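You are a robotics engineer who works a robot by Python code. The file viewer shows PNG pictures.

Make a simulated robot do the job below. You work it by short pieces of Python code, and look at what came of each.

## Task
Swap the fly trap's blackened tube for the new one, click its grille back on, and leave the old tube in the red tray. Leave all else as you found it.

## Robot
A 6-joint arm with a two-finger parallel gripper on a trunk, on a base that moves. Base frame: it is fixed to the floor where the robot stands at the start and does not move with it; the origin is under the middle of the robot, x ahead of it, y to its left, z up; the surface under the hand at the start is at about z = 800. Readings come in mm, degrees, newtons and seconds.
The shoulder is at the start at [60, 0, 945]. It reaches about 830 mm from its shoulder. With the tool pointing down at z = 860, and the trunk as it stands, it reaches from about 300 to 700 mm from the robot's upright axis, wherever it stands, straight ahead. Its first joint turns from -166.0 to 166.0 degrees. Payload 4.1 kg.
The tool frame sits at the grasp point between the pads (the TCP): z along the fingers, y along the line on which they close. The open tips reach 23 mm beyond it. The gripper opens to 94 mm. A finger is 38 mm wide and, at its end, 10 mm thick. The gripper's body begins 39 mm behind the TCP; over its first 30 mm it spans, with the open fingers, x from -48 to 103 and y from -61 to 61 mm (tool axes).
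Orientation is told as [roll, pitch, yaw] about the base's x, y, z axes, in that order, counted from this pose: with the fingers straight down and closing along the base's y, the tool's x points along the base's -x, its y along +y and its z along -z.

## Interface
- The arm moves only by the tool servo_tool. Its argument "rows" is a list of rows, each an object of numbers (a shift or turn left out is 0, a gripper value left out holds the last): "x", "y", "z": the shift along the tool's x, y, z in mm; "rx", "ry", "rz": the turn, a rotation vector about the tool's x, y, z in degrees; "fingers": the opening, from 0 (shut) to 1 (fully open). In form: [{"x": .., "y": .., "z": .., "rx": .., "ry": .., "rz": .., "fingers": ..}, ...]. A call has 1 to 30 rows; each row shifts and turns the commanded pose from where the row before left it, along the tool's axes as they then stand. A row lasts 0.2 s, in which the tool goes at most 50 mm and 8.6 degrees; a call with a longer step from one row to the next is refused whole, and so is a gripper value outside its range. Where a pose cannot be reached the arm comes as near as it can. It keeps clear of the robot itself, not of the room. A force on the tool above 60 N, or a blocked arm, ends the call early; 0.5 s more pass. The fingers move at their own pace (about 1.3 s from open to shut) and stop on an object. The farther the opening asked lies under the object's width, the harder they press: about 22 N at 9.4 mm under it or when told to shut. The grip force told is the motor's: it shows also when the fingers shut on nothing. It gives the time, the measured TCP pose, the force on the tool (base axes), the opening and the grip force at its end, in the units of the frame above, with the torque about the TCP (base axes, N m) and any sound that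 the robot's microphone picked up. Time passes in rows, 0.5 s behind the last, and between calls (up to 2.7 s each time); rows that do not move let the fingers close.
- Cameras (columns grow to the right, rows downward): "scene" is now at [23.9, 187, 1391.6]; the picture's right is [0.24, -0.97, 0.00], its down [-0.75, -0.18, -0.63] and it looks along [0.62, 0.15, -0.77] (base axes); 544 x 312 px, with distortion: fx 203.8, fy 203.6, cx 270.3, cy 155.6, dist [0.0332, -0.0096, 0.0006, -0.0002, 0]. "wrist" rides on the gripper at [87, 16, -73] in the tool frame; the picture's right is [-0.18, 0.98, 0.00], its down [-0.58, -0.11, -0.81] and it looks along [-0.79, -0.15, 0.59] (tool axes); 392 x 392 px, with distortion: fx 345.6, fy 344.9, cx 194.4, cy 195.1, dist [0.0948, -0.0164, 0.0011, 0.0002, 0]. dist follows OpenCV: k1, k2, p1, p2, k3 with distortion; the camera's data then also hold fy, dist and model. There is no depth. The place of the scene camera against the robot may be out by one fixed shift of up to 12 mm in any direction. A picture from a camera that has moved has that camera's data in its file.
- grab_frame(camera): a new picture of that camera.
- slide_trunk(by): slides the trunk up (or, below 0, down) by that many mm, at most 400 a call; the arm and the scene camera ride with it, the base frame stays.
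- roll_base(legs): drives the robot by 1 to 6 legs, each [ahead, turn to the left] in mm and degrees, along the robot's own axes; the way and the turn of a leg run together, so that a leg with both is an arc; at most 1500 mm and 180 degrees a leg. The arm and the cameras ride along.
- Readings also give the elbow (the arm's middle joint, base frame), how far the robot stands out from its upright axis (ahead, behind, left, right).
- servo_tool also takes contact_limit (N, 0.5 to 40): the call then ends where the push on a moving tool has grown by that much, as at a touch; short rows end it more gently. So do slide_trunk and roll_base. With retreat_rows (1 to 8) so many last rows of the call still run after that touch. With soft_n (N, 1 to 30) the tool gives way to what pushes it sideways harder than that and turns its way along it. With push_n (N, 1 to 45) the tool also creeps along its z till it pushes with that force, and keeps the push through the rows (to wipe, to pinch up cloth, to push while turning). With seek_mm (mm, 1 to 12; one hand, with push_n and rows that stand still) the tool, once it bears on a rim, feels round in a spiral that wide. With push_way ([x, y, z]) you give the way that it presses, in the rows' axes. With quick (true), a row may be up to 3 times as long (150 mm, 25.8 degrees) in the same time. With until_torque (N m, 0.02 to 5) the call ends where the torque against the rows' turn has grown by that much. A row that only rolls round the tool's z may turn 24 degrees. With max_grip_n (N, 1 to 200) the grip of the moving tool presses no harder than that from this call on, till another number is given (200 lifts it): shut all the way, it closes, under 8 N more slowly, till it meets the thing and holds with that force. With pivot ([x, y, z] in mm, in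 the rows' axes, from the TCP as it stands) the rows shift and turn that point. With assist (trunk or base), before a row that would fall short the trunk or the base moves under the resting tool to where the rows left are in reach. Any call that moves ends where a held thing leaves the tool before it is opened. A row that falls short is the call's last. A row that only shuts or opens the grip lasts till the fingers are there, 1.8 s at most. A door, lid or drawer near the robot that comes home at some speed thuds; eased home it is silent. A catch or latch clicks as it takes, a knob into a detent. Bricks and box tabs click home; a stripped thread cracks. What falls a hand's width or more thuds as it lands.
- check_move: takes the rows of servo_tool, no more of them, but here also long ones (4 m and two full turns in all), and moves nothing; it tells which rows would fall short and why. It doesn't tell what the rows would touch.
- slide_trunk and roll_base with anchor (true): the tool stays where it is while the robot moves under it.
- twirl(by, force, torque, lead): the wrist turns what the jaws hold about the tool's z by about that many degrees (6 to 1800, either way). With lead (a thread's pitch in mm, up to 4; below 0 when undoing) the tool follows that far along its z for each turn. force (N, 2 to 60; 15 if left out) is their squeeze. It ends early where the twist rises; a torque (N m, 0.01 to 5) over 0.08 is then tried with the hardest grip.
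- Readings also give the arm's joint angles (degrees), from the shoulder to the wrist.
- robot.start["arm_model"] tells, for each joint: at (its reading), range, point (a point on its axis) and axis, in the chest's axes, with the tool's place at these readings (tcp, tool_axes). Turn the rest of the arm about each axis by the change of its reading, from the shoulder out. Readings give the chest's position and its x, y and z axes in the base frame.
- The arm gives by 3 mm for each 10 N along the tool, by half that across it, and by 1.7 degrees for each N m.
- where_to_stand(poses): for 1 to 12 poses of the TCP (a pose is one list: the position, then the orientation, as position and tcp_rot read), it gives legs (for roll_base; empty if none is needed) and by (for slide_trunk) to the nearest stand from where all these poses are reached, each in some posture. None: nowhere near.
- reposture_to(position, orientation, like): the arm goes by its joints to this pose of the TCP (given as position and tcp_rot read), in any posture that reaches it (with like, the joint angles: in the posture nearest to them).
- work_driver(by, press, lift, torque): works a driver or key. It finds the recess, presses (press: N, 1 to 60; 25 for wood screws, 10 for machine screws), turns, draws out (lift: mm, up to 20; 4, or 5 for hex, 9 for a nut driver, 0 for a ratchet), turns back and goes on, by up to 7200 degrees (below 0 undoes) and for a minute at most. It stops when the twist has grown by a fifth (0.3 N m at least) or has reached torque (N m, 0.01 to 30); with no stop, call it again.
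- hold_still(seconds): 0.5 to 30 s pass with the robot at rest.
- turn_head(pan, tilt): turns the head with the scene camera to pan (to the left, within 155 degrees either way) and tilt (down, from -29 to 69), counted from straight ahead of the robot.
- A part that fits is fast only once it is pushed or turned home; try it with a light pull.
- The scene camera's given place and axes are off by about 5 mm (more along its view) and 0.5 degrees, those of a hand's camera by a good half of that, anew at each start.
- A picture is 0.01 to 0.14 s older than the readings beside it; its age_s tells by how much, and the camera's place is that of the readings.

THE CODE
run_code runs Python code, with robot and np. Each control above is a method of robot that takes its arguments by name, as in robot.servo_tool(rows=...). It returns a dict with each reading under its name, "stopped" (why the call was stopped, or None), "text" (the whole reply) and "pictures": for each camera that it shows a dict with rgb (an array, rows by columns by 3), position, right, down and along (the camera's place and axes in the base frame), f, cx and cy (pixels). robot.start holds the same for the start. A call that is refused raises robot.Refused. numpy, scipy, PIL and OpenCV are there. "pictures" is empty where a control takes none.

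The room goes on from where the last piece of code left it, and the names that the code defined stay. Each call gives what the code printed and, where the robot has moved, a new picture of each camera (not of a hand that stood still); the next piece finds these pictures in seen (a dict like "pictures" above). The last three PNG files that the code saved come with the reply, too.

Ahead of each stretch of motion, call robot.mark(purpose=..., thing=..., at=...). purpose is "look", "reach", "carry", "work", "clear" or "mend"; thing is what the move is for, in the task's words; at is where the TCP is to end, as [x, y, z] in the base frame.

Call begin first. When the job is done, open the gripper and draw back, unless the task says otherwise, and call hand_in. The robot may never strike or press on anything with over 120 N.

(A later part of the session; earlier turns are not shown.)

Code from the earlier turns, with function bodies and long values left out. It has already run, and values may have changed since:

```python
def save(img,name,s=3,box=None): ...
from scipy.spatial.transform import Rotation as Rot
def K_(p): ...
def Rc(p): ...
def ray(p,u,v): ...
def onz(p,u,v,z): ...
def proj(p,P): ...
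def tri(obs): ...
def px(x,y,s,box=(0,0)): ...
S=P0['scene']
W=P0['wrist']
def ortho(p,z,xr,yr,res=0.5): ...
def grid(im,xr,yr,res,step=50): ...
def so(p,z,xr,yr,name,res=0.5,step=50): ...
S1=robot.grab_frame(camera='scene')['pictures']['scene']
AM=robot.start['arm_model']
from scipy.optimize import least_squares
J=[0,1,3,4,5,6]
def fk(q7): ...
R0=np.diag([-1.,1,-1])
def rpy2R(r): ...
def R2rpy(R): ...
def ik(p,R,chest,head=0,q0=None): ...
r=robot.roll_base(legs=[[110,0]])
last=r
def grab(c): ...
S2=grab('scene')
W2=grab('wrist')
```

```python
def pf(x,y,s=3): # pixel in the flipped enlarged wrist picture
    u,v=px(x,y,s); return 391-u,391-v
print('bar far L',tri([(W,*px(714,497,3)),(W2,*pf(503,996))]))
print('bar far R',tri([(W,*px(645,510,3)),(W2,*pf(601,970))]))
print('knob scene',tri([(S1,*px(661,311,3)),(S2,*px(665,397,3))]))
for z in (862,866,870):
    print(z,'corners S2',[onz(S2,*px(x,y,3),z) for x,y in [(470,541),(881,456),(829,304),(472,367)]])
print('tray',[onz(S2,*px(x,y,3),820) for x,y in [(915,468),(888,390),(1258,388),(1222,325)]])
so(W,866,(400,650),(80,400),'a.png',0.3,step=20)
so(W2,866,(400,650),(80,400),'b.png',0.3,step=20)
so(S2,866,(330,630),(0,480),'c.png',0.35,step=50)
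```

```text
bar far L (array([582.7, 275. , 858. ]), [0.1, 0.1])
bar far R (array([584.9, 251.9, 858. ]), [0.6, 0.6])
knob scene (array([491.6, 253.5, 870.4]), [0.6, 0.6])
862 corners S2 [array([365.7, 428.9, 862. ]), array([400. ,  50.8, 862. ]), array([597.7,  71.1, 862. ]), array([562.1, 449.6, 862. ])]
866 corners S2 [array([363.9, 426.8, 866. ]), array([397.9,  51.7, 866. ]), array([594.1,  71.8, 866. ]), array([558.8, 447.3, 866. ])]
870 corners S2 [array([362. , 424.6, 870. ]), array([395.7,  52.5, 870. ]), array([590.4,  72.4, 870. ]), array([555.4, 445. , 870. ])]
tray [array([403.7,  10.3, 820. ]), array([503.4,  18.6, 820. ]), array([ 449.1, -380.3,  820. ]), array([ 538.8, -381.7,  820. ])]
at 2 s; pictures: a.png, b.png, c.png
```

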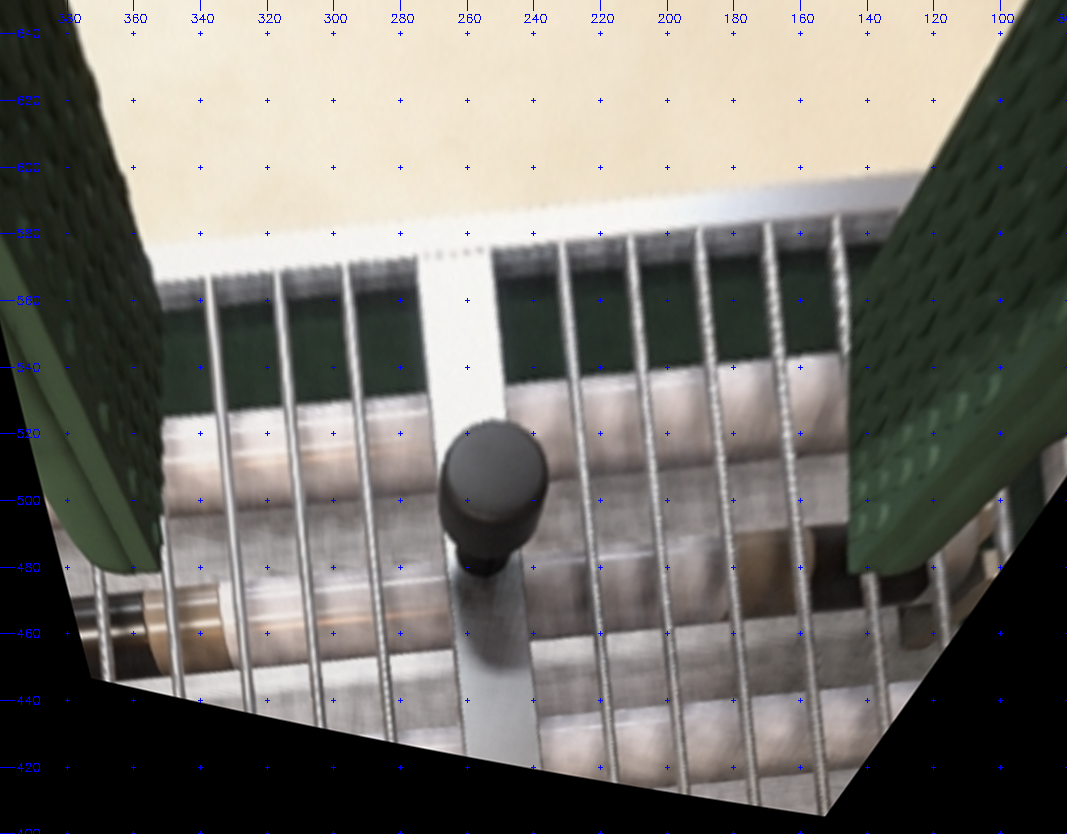

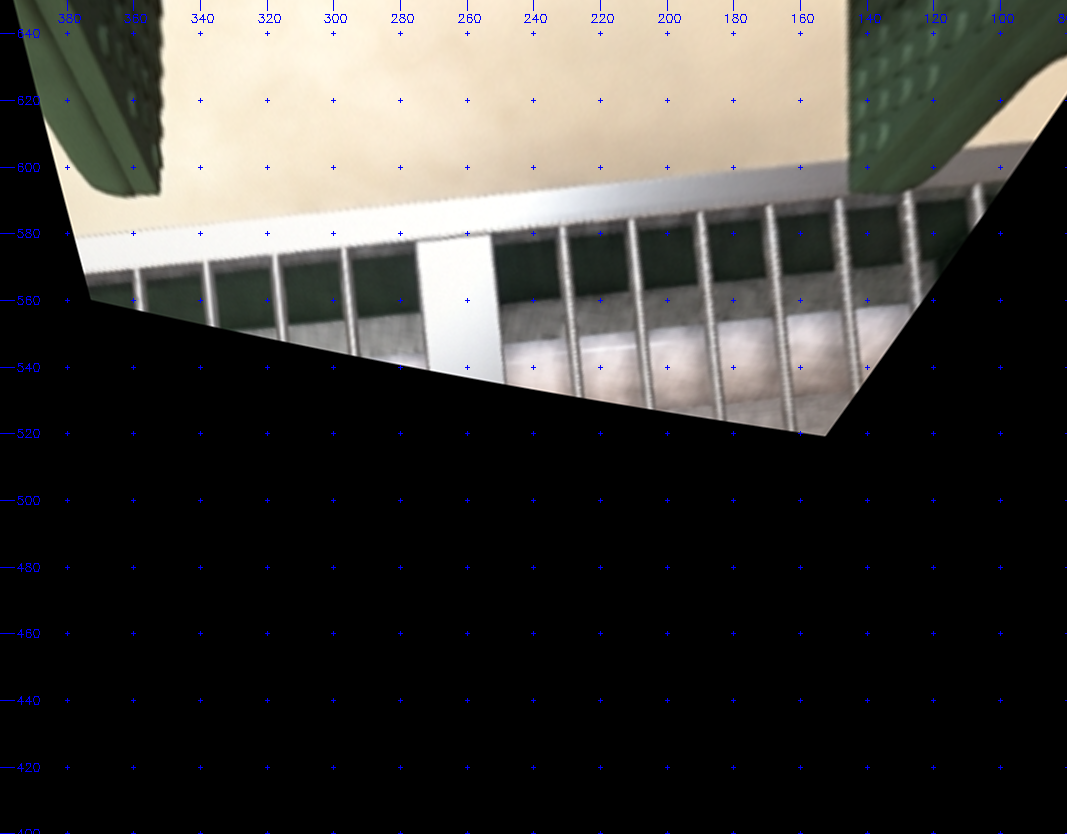

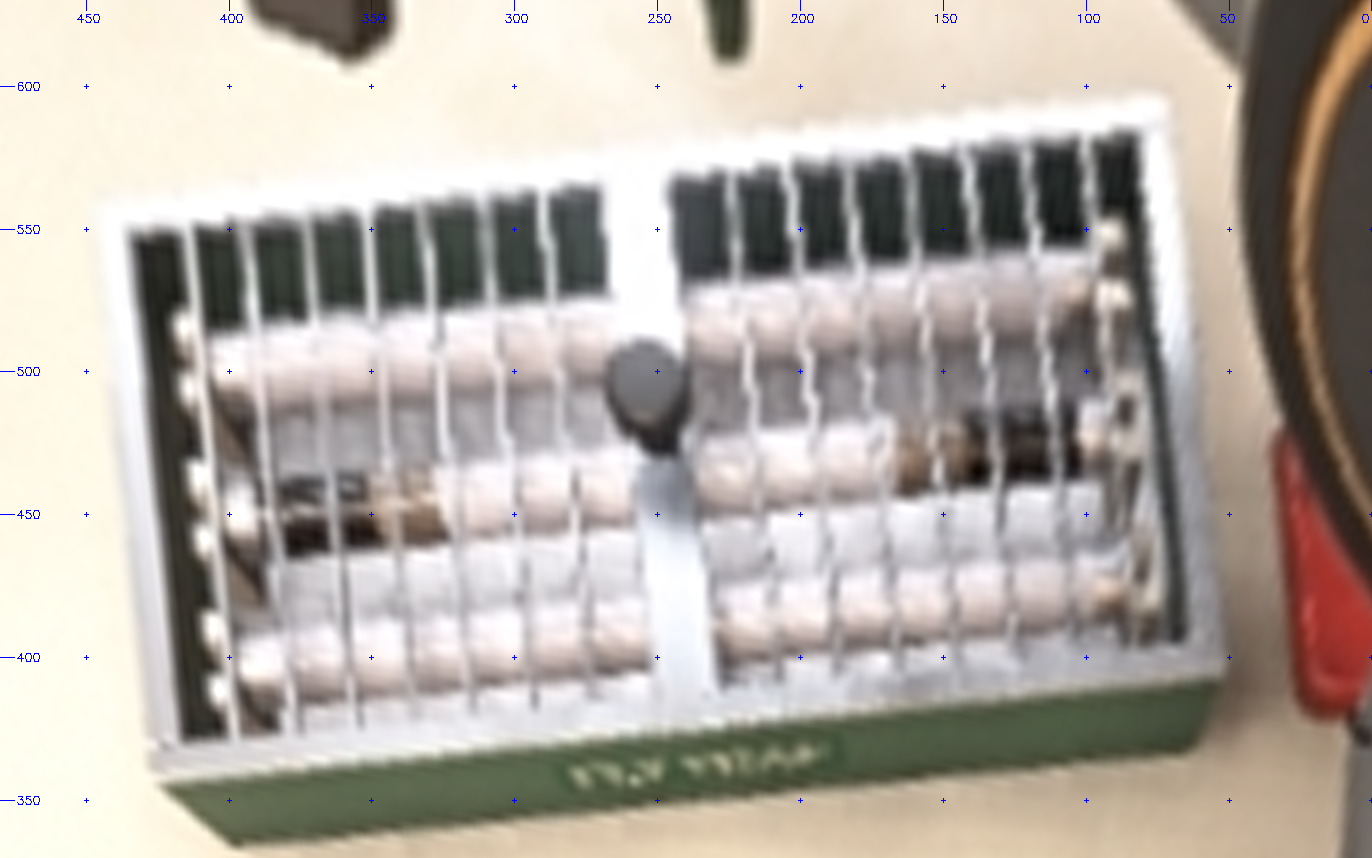

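```python
from scipy.spatial.transform import Slerp
def cur(): return np.array(last['position'],float), rpy2R(last['tcp_rot'])
def rows_from(poses,start=None):
    p,R=start if start is not None else cur(); rows=[]
    for P,Q,f in poses:
        d=R.T@(P-p); w=np.degrees(Rot.from_matrix(R.T@Q).as_rotvec())
        row=dict(x=float(d[0]),y=float(d[1]),z=float(d[2]),rx=float(w[0]),ry=float(w[1]),rz=float(w[2]))
        if f is not None: row['fingers']=float(np.clip(f,0,1))
        rows.append(row); p,R=P,Q
    return rows
def plan(wps,v=40,w=7.5,blend=30,start=None,f0=None,ease=True):
    """wps: (pos, R or rpy, opening mm or None). Smooth path with rounded corners."""
    p0,Ra=start if start is not None else cur()
    Ps=[p0];Rs=[Ra];Fs=[last['opening'] if f0 is None else f0];anyf=False
    for P,Q,f in wps:
        Ps.append(np.array(P,float));Q=np.array(Q,float);Rs.append(rpy2R(Q) if Q.shape==(3,) else Q)
        Fs.append(Fs[-1] if f is None else f);anyf|=f is not None
    Ps=np.array(Ps);n=len(Ps)-1
    sl=Slerp(np.arange(n+1),Rot.from_matrix(np.array(Rs)))
    L=np.linalg.norm(np.diff(Ps,axis=0),axis=1)+1e-6
    ts=np.linspace(0,n,400*n+1)
    lin=lambda t:np.stack([np.interp(t,np.arange(n+1),Ps[:,k]) for k in range(3)],-1)
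    X=lin(ts)
    for i in range(1,n):
        b=min(blend,0.5*L[i-1],0.5*L[i]);ta=i-b/L[i-1];tb=i+b/L[i];m=(ts>ta)&(ts<tb)
        if b<1: continue
        s=np.interp(ts[m],[ta,i,tb],[0,.5,1])[:,None];X[m]=(1-s)**2*lin(ta)+2*s*(1-s)*Ps[i]+s*s*lin(tb)
    RR=sl(ts);dth=np.degrees((RR[:-1].inv()*RR[1:]).magnitude())
    c=np.r_[0,np.cumsum(np.maximum(np.linalg.norm(np.diff(X,axis=0),axis=1)/v,dth/w)+1e-9)]
    T=c[-1]
    if ease and T>1.5:
        N=int(np.ceil(T+1.0));wt=np.ones(N);wt[0]=0.6;wt[-1]=0.4
    else:
        N=max(1,int(np.ceil(T)));wt=np.ones(N)
    cs=np.cumsum(wt)/wt.sum()*T
    out=[]
    for x in cs:
        t=float(np.clip(np.interp(x,c,ts),0,n));P=np.array([np.interp(t,ts,X[:,k]) for k in range(3)])
        out.append((P,sl(t).as_matrix(),np.interp(t,np.arange(n+1),Fs)/94 if anyf else None))
    return out
def brief(r):
    print('t',r['t'],'pos',r['position'],'rot',r['tcp_rot'],'F',r['wrist_force'],'T',r['ft_torque'],'open',r['opening'],'grip',r['finger_force'],'stopped',r['stopped'])
    known=('t:','position','tcp_rot','wrist_force','ft_torque','opening','finger_force','elbow','trunk travel','robot x','stands out','chest axes','head pan')
    for l in r['text'].split('\n'):
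        if not l.startswith(known): print('   ',l)
def servo(rows,**kw):
    global last
    r=robot.servo_tool(rows=rows,**kw); last=r; brief(r); return r
def go(wps,v=40,w=7.5,blend=30,start=None,ease=True,extra=[],**kw):
    rows=rows_from(plan(wps,v,w,blend,start,ease=ease),start)+list(extra)
    return servo(rows,**kw)
def sw(p,name,s=3,box=None): save(np.ascontiguousarray(p['rgb'][::-1,::-1]),name,s,box)
YAW=5.6
robot.mark(purpose="reach",thing="grille's knob",at=[490,254,886])
go([([490,254,945],[0,0,YAW],66),([490,254,920],[0,0,YAW],60)],v=30)
W3=grab('wrist'); sw(W3,'a.png')
so(W3,888,(440,560),(190,320),'b.png',0.15,step=10)
```

```text
t 4.4 pos [487.7, 256.0, 918.8] rot [-0.2, -0.4, 5.7] F [0.1, 0.1, 0.6] T [0.01, 0.0, 0.02] open 60.2 grip 0.1 stopped None
    joint angles: [-39.1, 12.0, 0.0, 109.9, -0.4, 57.9, 33.8]
    joints allow a turn about the tool's z of: [140.0, -200.0]
    chest position: [112.2, 0.1, 945.4]
at 4 s; pictures: scene, wrist, a.png, b.png
```

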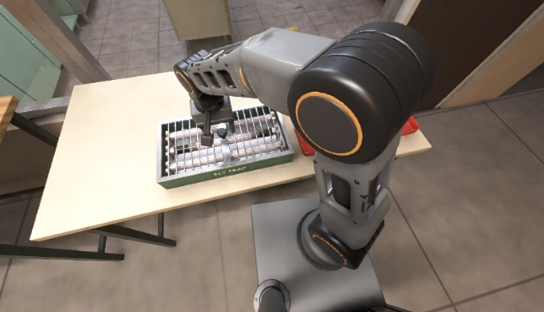

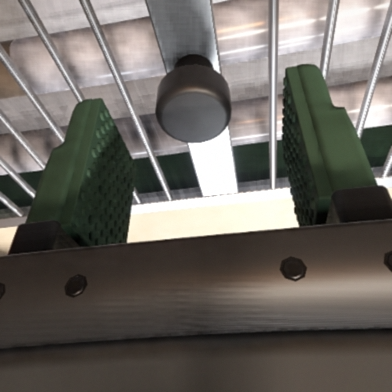

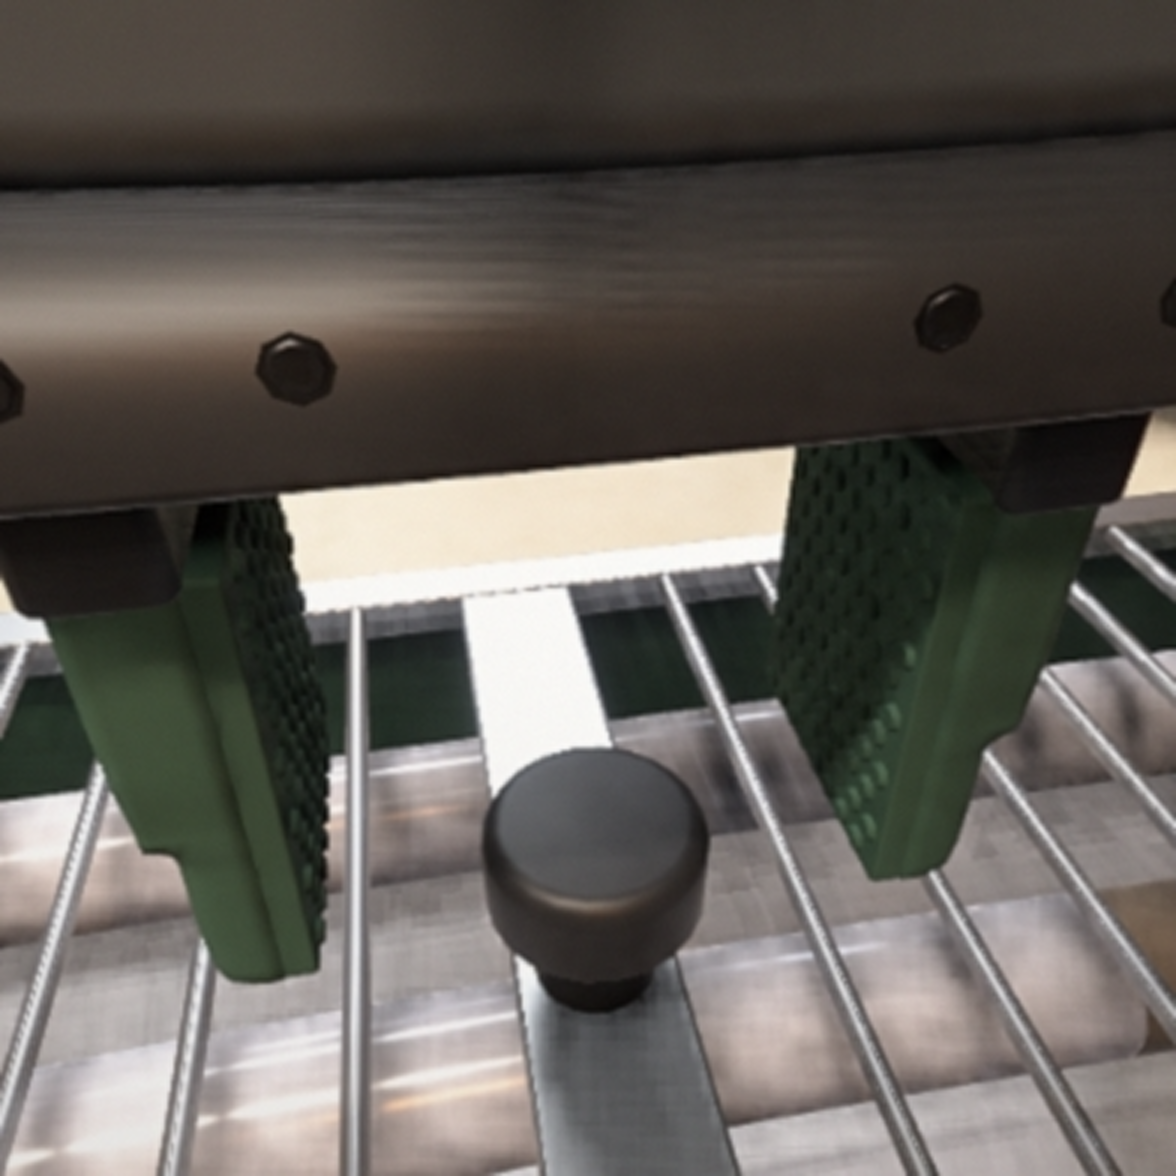

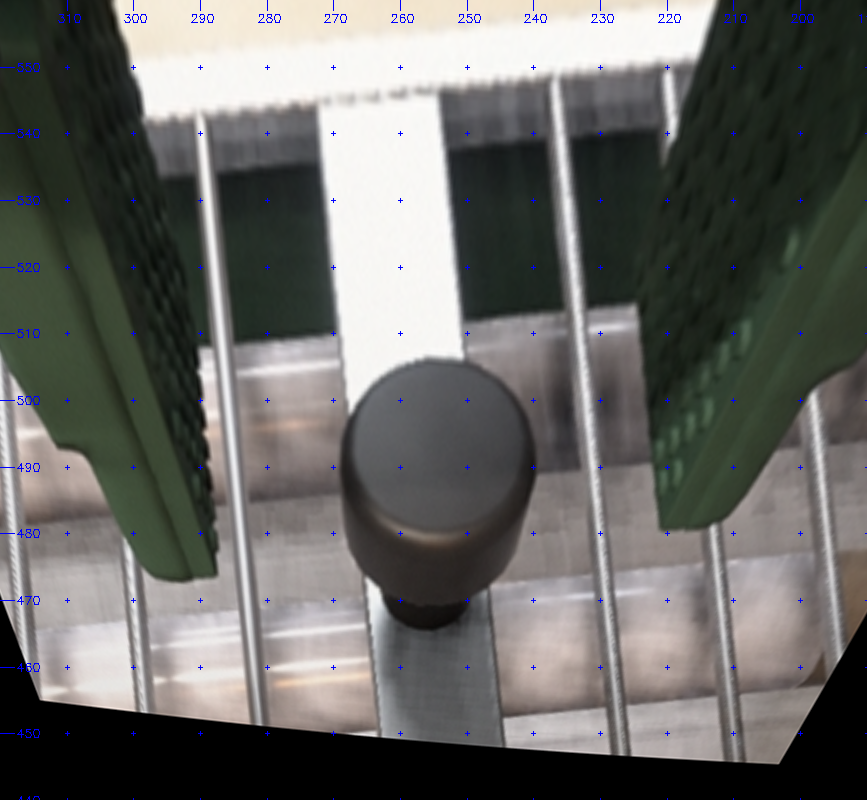

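```python
print('knob',tri([(W,*px(603,346,3)),(W3,*pf(597,822))]))
print('bar far L',tri([(W,*px(714,497,3)),(W2,*pf(503,996)),(W3,*pf(463,598))]))
def cam_in_tool(p,pos,rpy):
    R=rpy2R(rpy); return R.T@(p['position']-np.array(pos)), Rc(p)@R
c,Rct=cam_in_tool(W3,last['position'],last['tcp_rot']);print(c,np.round(Rct,3).tolist())
WT=dict(W3);WT.update(position=c,right=Rct[0],down=Rct[1],along=Rct[2])
for o,pts in ((60.2,[(319,968),(868,877)]),(94,[(148,1001),(1006,857)])):
    for pt in pts:
        print(o,'tip corner in tool frame at z=23',onz(WT,*pf(*pt),23))
robot.mark(purpose="reach",thing="grille's knob",at=[491,254,886])
go([([491.5,254.3,886],[0,0,YAW],48)],v=15)
servo([dict(fingers=0),{},{}])
KNOB=cur()
W4=grab('wrist'); sw(W4,'a.png')
```

```text
knob (array([482.5, 255.3, 897.6]), [1.2, 1.2])
bar far L (array([581.1, 274.9, 860.2]), [0.7, 0.1, 0.7])
[ 86.4  15.5 -75.3] [[-0.185, 0.983, -0.001], [-0.581, -0.11, -0.806], [-0.792, -0.149, 0.592]]
60.2 tip corner in tool frame at z=23 [16.2 31.5 23. ]
60.2 tip corner in tool frame at z=23 [ 16.  -30.2  23. ]
94 tip corner in tool frame at z=23 [16.5 48.3 23. ]
94 tip corner in tool frame at z=23 [ 16.  -47.1  23. ]
t 6.0 pos [493.6, 253.8, 887.6] rot [0.3, 0.3, 5.7] F [0.4, -0.6, 0.2] T [0.03, 0.04, 0.0] open 52.2 grip 0.1 stopped None
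    joint angles: [-38.1, 15.4, 0.0, 111.5, 0.5, 53.1, 32.2]
    joints allow a turn about the tool's z of: [140.0, -200.0]
    chest position: [112.3, 0.1, 945.4]
t 7.2 pos [493.7, 254.2, 887.4] rot [0.3, 0.3, 5.7] F [0.0, 1.3, 0.2] T [0.02, 0.01, -0.01] open 29.5 grip 22.2 stopped None
    mean force: [0.07, 0.65, 0.11]
    joint angles: [-38.0, 15.5, 0.0, 111.4, 0.6, 53.1, 32.1]
    joints allow a turn about the tool's z of: [140.0, -200.0]
    chest position: [112.3, 0.2, 945.4]
at 7 s; pictures: scene, wrist, a.png
```

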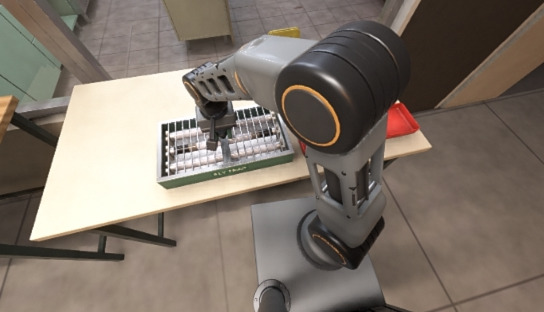

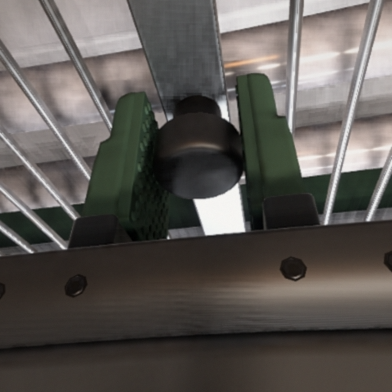

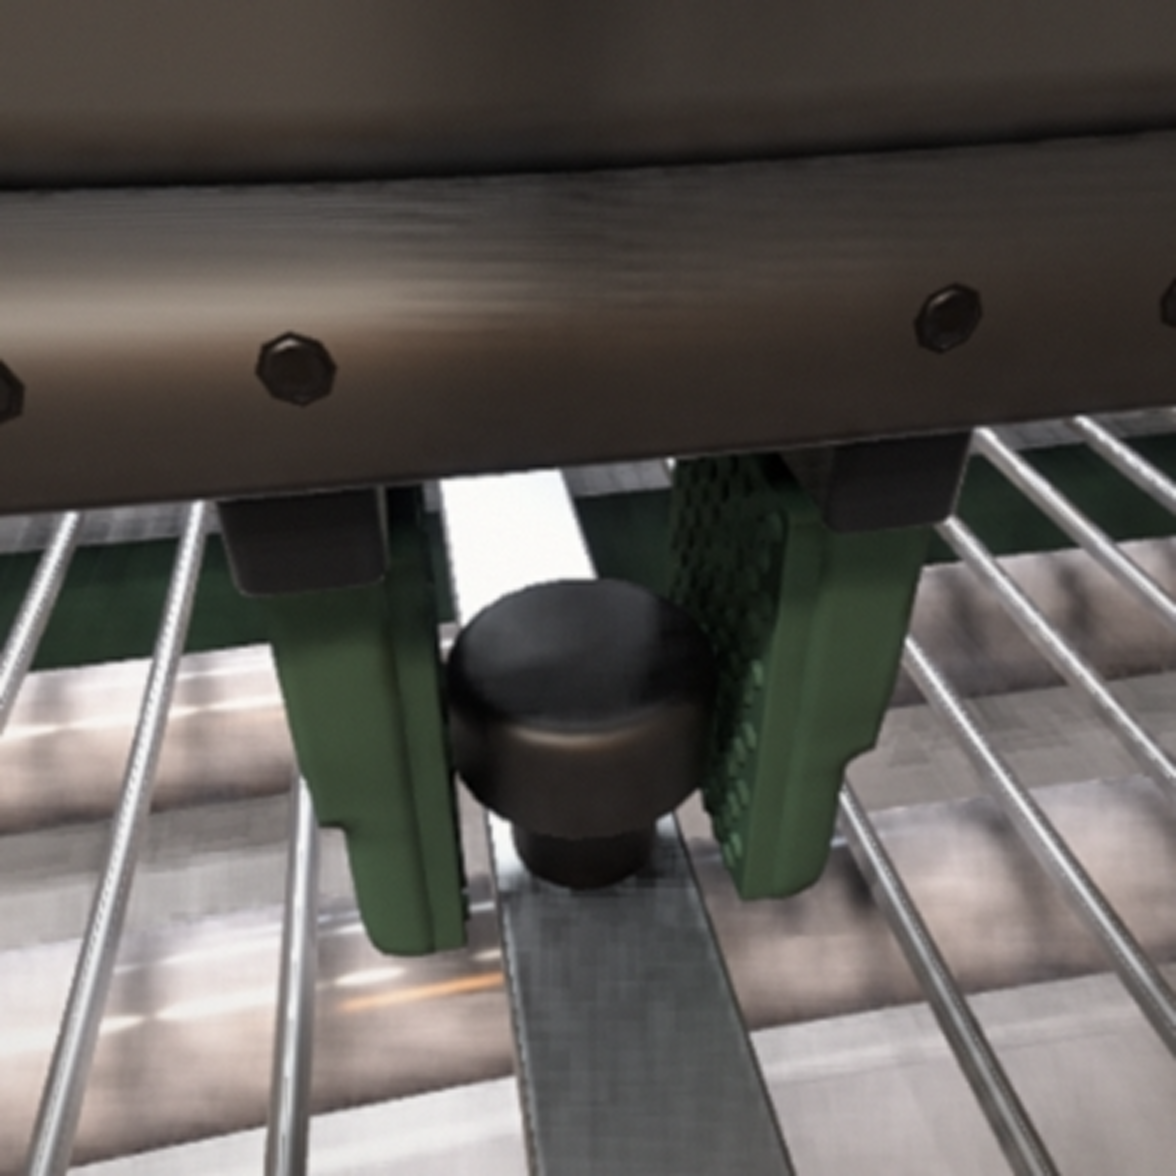

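```python
g=robot.grab_frame(camera='wrist'); print(g.keys()); print(g['text'])
print(cam_in_tool(g['pictures']['wrist'],last['position'],last['tcp_rot'])[0])
c0=np.array([87.,16,-73]);Rct0=np.array(Rc(W)@rpy2R([0,0,0]))
c0=cam_in_tool(W,[414.6,264.3,1006.2],[0,0,0])[0]
def tcp_from_cam(p):
    R=Rc(p).T@Rct0; return p['position']-R@c0,R2rpy(R)
for p in (W,W2,W3,W4,g['pictures']['wrist']): print(np.round(tcp_from_cam(p),2).tolist())
for q,ch in (([-36.7,13.5,0,92.5,0,74.1,36.7],[112.9,-.4,946.3]),([-39.1,12.0,0.0,109.9,-0.4,57.9,33.8],[112.2,.1,945.4]),([-38.0,15.5,0.0,111.4,0.6,53.1,32.1],[112.3,.2,945.4])):
    P,R,_=fk(q);print(P+ch,R2rpy(R))
```

```text
dict_keys(['stopped', 'text', 'taken', 'pictures'])
taken
[ 87.6  16.2 -73.6]
[[414.6, 264.3, 1006.2], [0.0, 0.0, 0.0]]
[[528.65, 264.76, 1006.33], [-0.13, 0.14, 0.08]]
[[488.94, 255.31, 921.32], [-0.21, -0.43, 5.67]]
[[493.54, 254.17, 888.03], [0.3, 0.38, 5.67]]
[[493.54, 254.17, 888.03], [0.3, 0.38, 5.67]]
[ 527.   263.4 1005.5] [-0.1  0.1  0. ]
[488.  255.3 918.1] [-0.2 -0.4  5.5]
[494.1 253.4 885.4] [0.4 0.3 5.5]
at 7 s; pictures: none, as the robot has not moved
```

```python
CMD=[np.array([493.5,254.0,887.4]),rpy2R([0.3,0.3,5.7])]
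def cur(): return CMD[0].copy(),CMD[1].copy()
def meas(): return np.array(last['position'],float), rpy2R(last['tcp_rot'])
def servo(rows,**kw):
    global last
    r=robot.servo_tool(rows=rows,**kw); last=r; brief(r)
    p,R=cur()
    for row in rows:
        p=p+R@np.array([row.get(k,0) for k in 'xyz']);R=R@Rot.from_rotvec(np.radians([row.get(k,0) for k in ('rx','ry','rz')])).as_matrix()
    if r['stopped'] or any(k in kw for k in('soft_n','push_n','pivot')): p,R=meas()
    CMD[0],CMD[1]=p,R
    print('    cmd',p,R2rpy(R),' meas-cmd',meas()[0]-p)
    return r
KNOB=cur()
robot.mark(purpose="work",thing="grille",at=[493.5,254,912])
go([(KNOB[0]+[0,0,24],KNOB[1],None)],v=3,ease=False,contact_limit=35,extra=[{},{}])
W5=grab('wrist');S5=grab('scene'); sw(W5,'a.png'); save(S5['rgb'],'b.png',7,(140,80,320,200))
```

```text
t 9.6 pos [493.0, 252.1, 910.8] rot [0.3, 0.3, 5.7] F [1.1, -0.2, -4.7] T [-0.01, -0.05, 0.02] open 29.5 grip 22.1 stopped None
    mean force: [0.11, -0.18, -4.11]
    joint angles: [-38.0, 13.1, 0.0, 110.0, 0.5, 56.8, 32.1]
    joints allow a turn about the tool's z of: [140.0, -200.0]
    chest position: [112.4, 0.2, 945.4]
    heard: pop
    cmd [493.5 254.  911.4] [0.3 0.3 5.7]  meas-cmd [-0.5 -1.9 -0.6]
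at 10 s; pictures: scene, wrist, a.png, b.png
```

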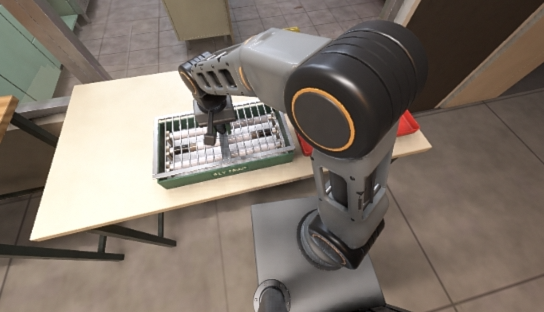

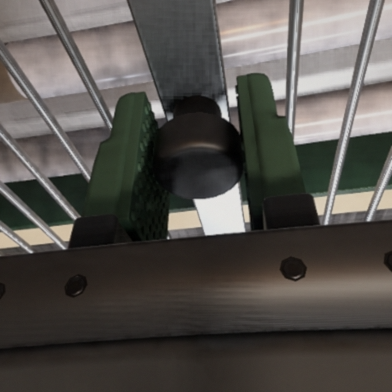

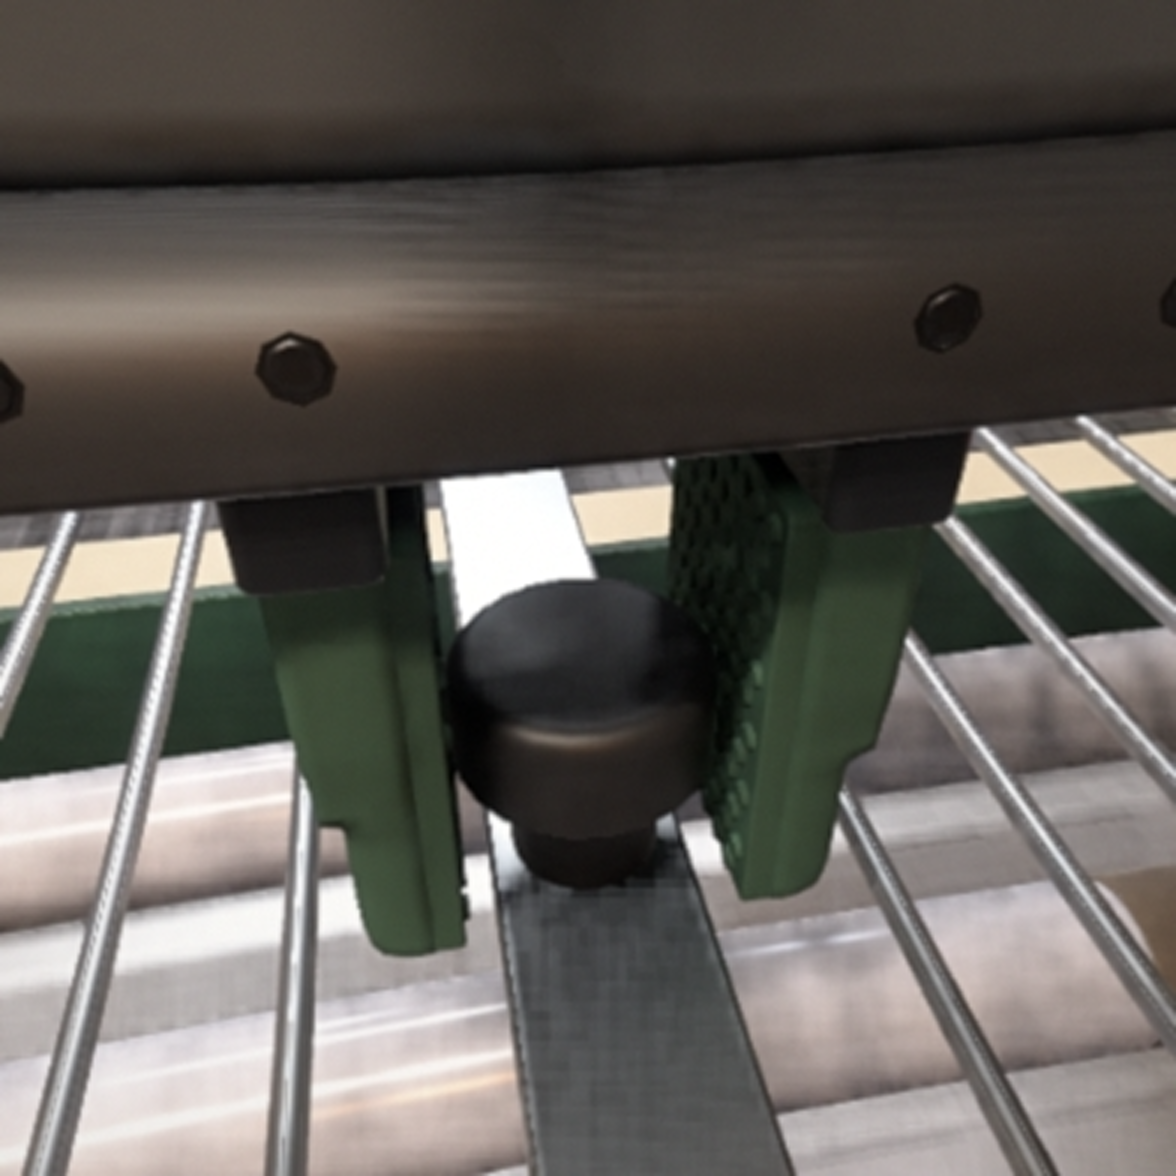

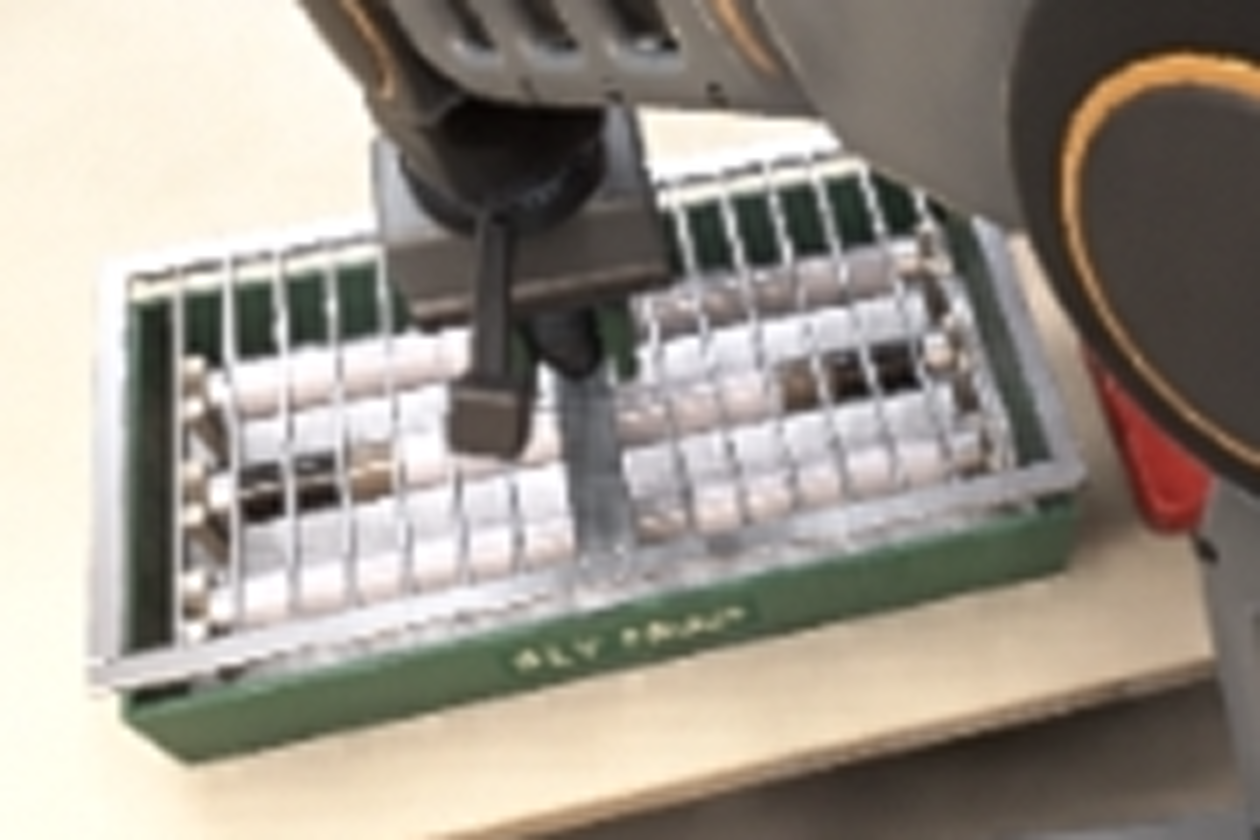

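```python
U=np.array([np.cos(np.radians(YAW)),np.sin(np.radians(YAW)),0]);V=np.array([-U[1],U[0],0]);Z=np.array([0,0,1.])
G=KNOB[0]+228*U+25*V
def at(p,z): return np.array([p[0],p[1],z],float)
wps=[(at(KNOB[0]+15*U,928),KNOB[1],None),(at(G,925),KNOB[1],None),(at(G,856),KNOB[1],None)]
print(robot.check_move(rows=rows_from(plan(wps,v=32,blend=22)))['text'])
robot.mark(purpose="carry",thing="grille",at=at(G,835).tolist())
go(wps,v=32,blend=22)
W6=grab('wrist');S6=grab('scene'); sw(W6,'a.png'); save(S6['rgb'],'b.png',7,(130,50,330,200))
```

```text
every row is in reach
t 12.4 pos [718.9, 297.9, 856.5] rot [0.3, 0.3, 5.7] F [0.0, -0.1, -3.6] T [-0.01, -0.01, -0.01] open 29.5 grip 22.4 stopped None
    joint angles: [-28.5, 59.0, 0.0, 44.3, 0.4, 76.8, 22.9]
    joints allow a turn about the tool's z of: [150.0, -190.0]
    chest position: [112.6, 0.2, 945.4]
    cmd [718.  301.1 856. ] [0.3 0.3 5.7]  meas-cmd [ 0.9 -3.2  0.5]
at 12 s; pictures: scene, wrist, a.png, b.png
```

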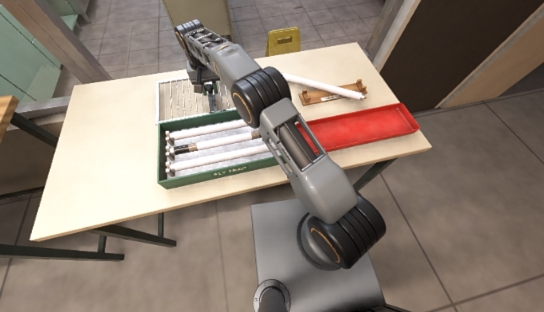

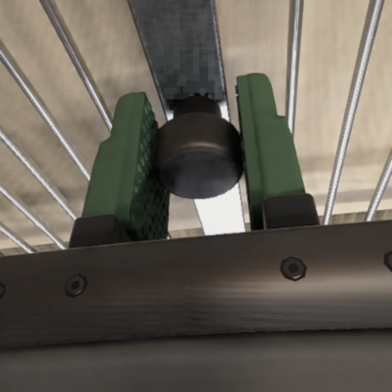

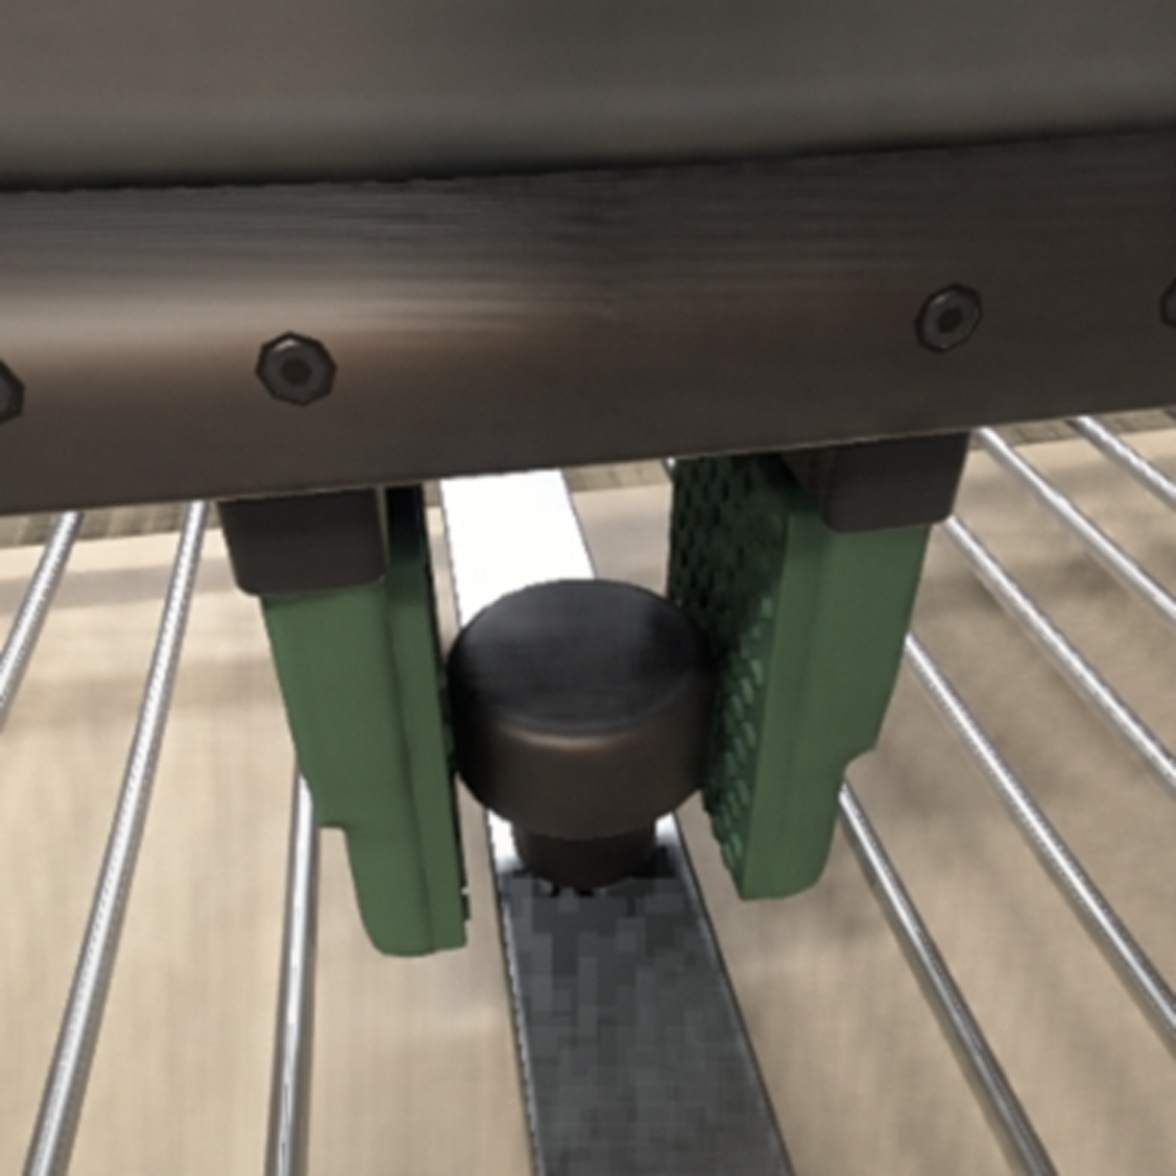

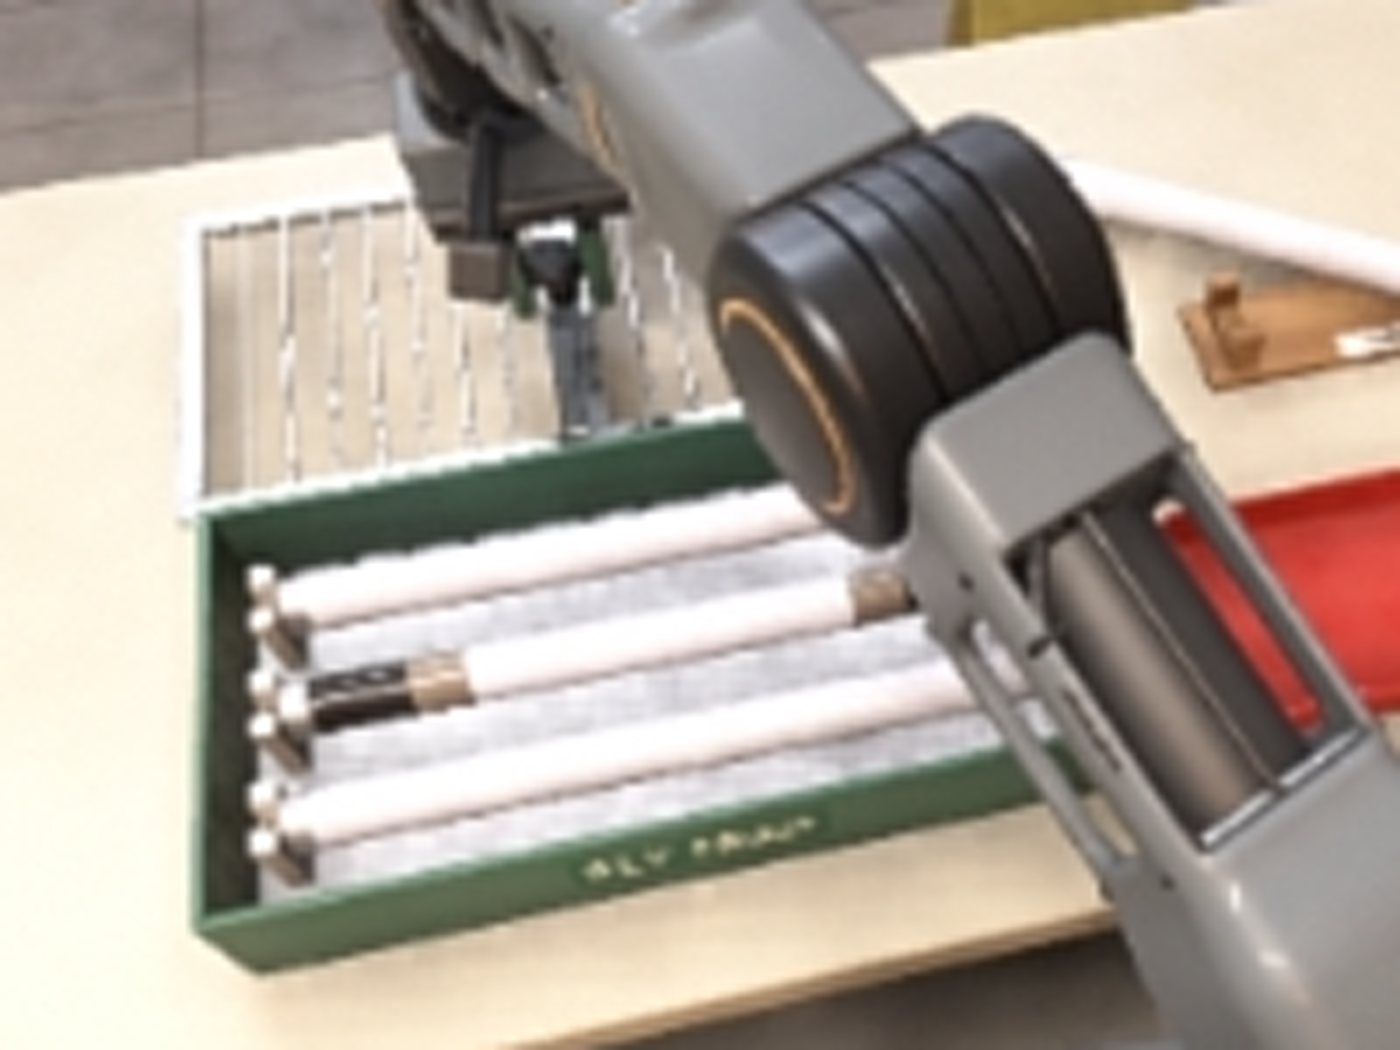

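```python
go([(at(G,826),KNOB[1],None)],v=3.5,ease=False,contact_limit=5)
S7=grab('scene'); save(S7['rgb'],'a.png',9,(270,50,430,160))
so(S7,813,(380,900),(-450,150),'b.png',0.5)
```

```text
t 14.7 pos [717.5, 299.7, 834.1] rot [0.3, 0.3, 5.7] F [0.4, -0.5, -2.0] T [-0.04, -0.03, 0.0] open 29.5 grip 22.5 stopped stopped in row 9: the force on the tool changed by as much as was asked; the commanded pose now lies on the row's line, as far along as the tool got
    joint angles: [-28.6, 60.0, 0.0, 46.1, 0.4, 74.0, 22.9]
    joints allow a turn about the tool's z of: [150.0, -190.0]
    chest position: [112.4, 0.2, 945.4]
    stopped in row 9: the force on the tool changed by as much as was asked; the commanded pose now lies on the row's line, as far along as the tool got
    cmd [717.5 299.7 834.1] [0.3 0.3 5.7]  meas-cmd [0. 0. 0.]
at 15 s; pictures: scene, wrist, a.png, b.png
```

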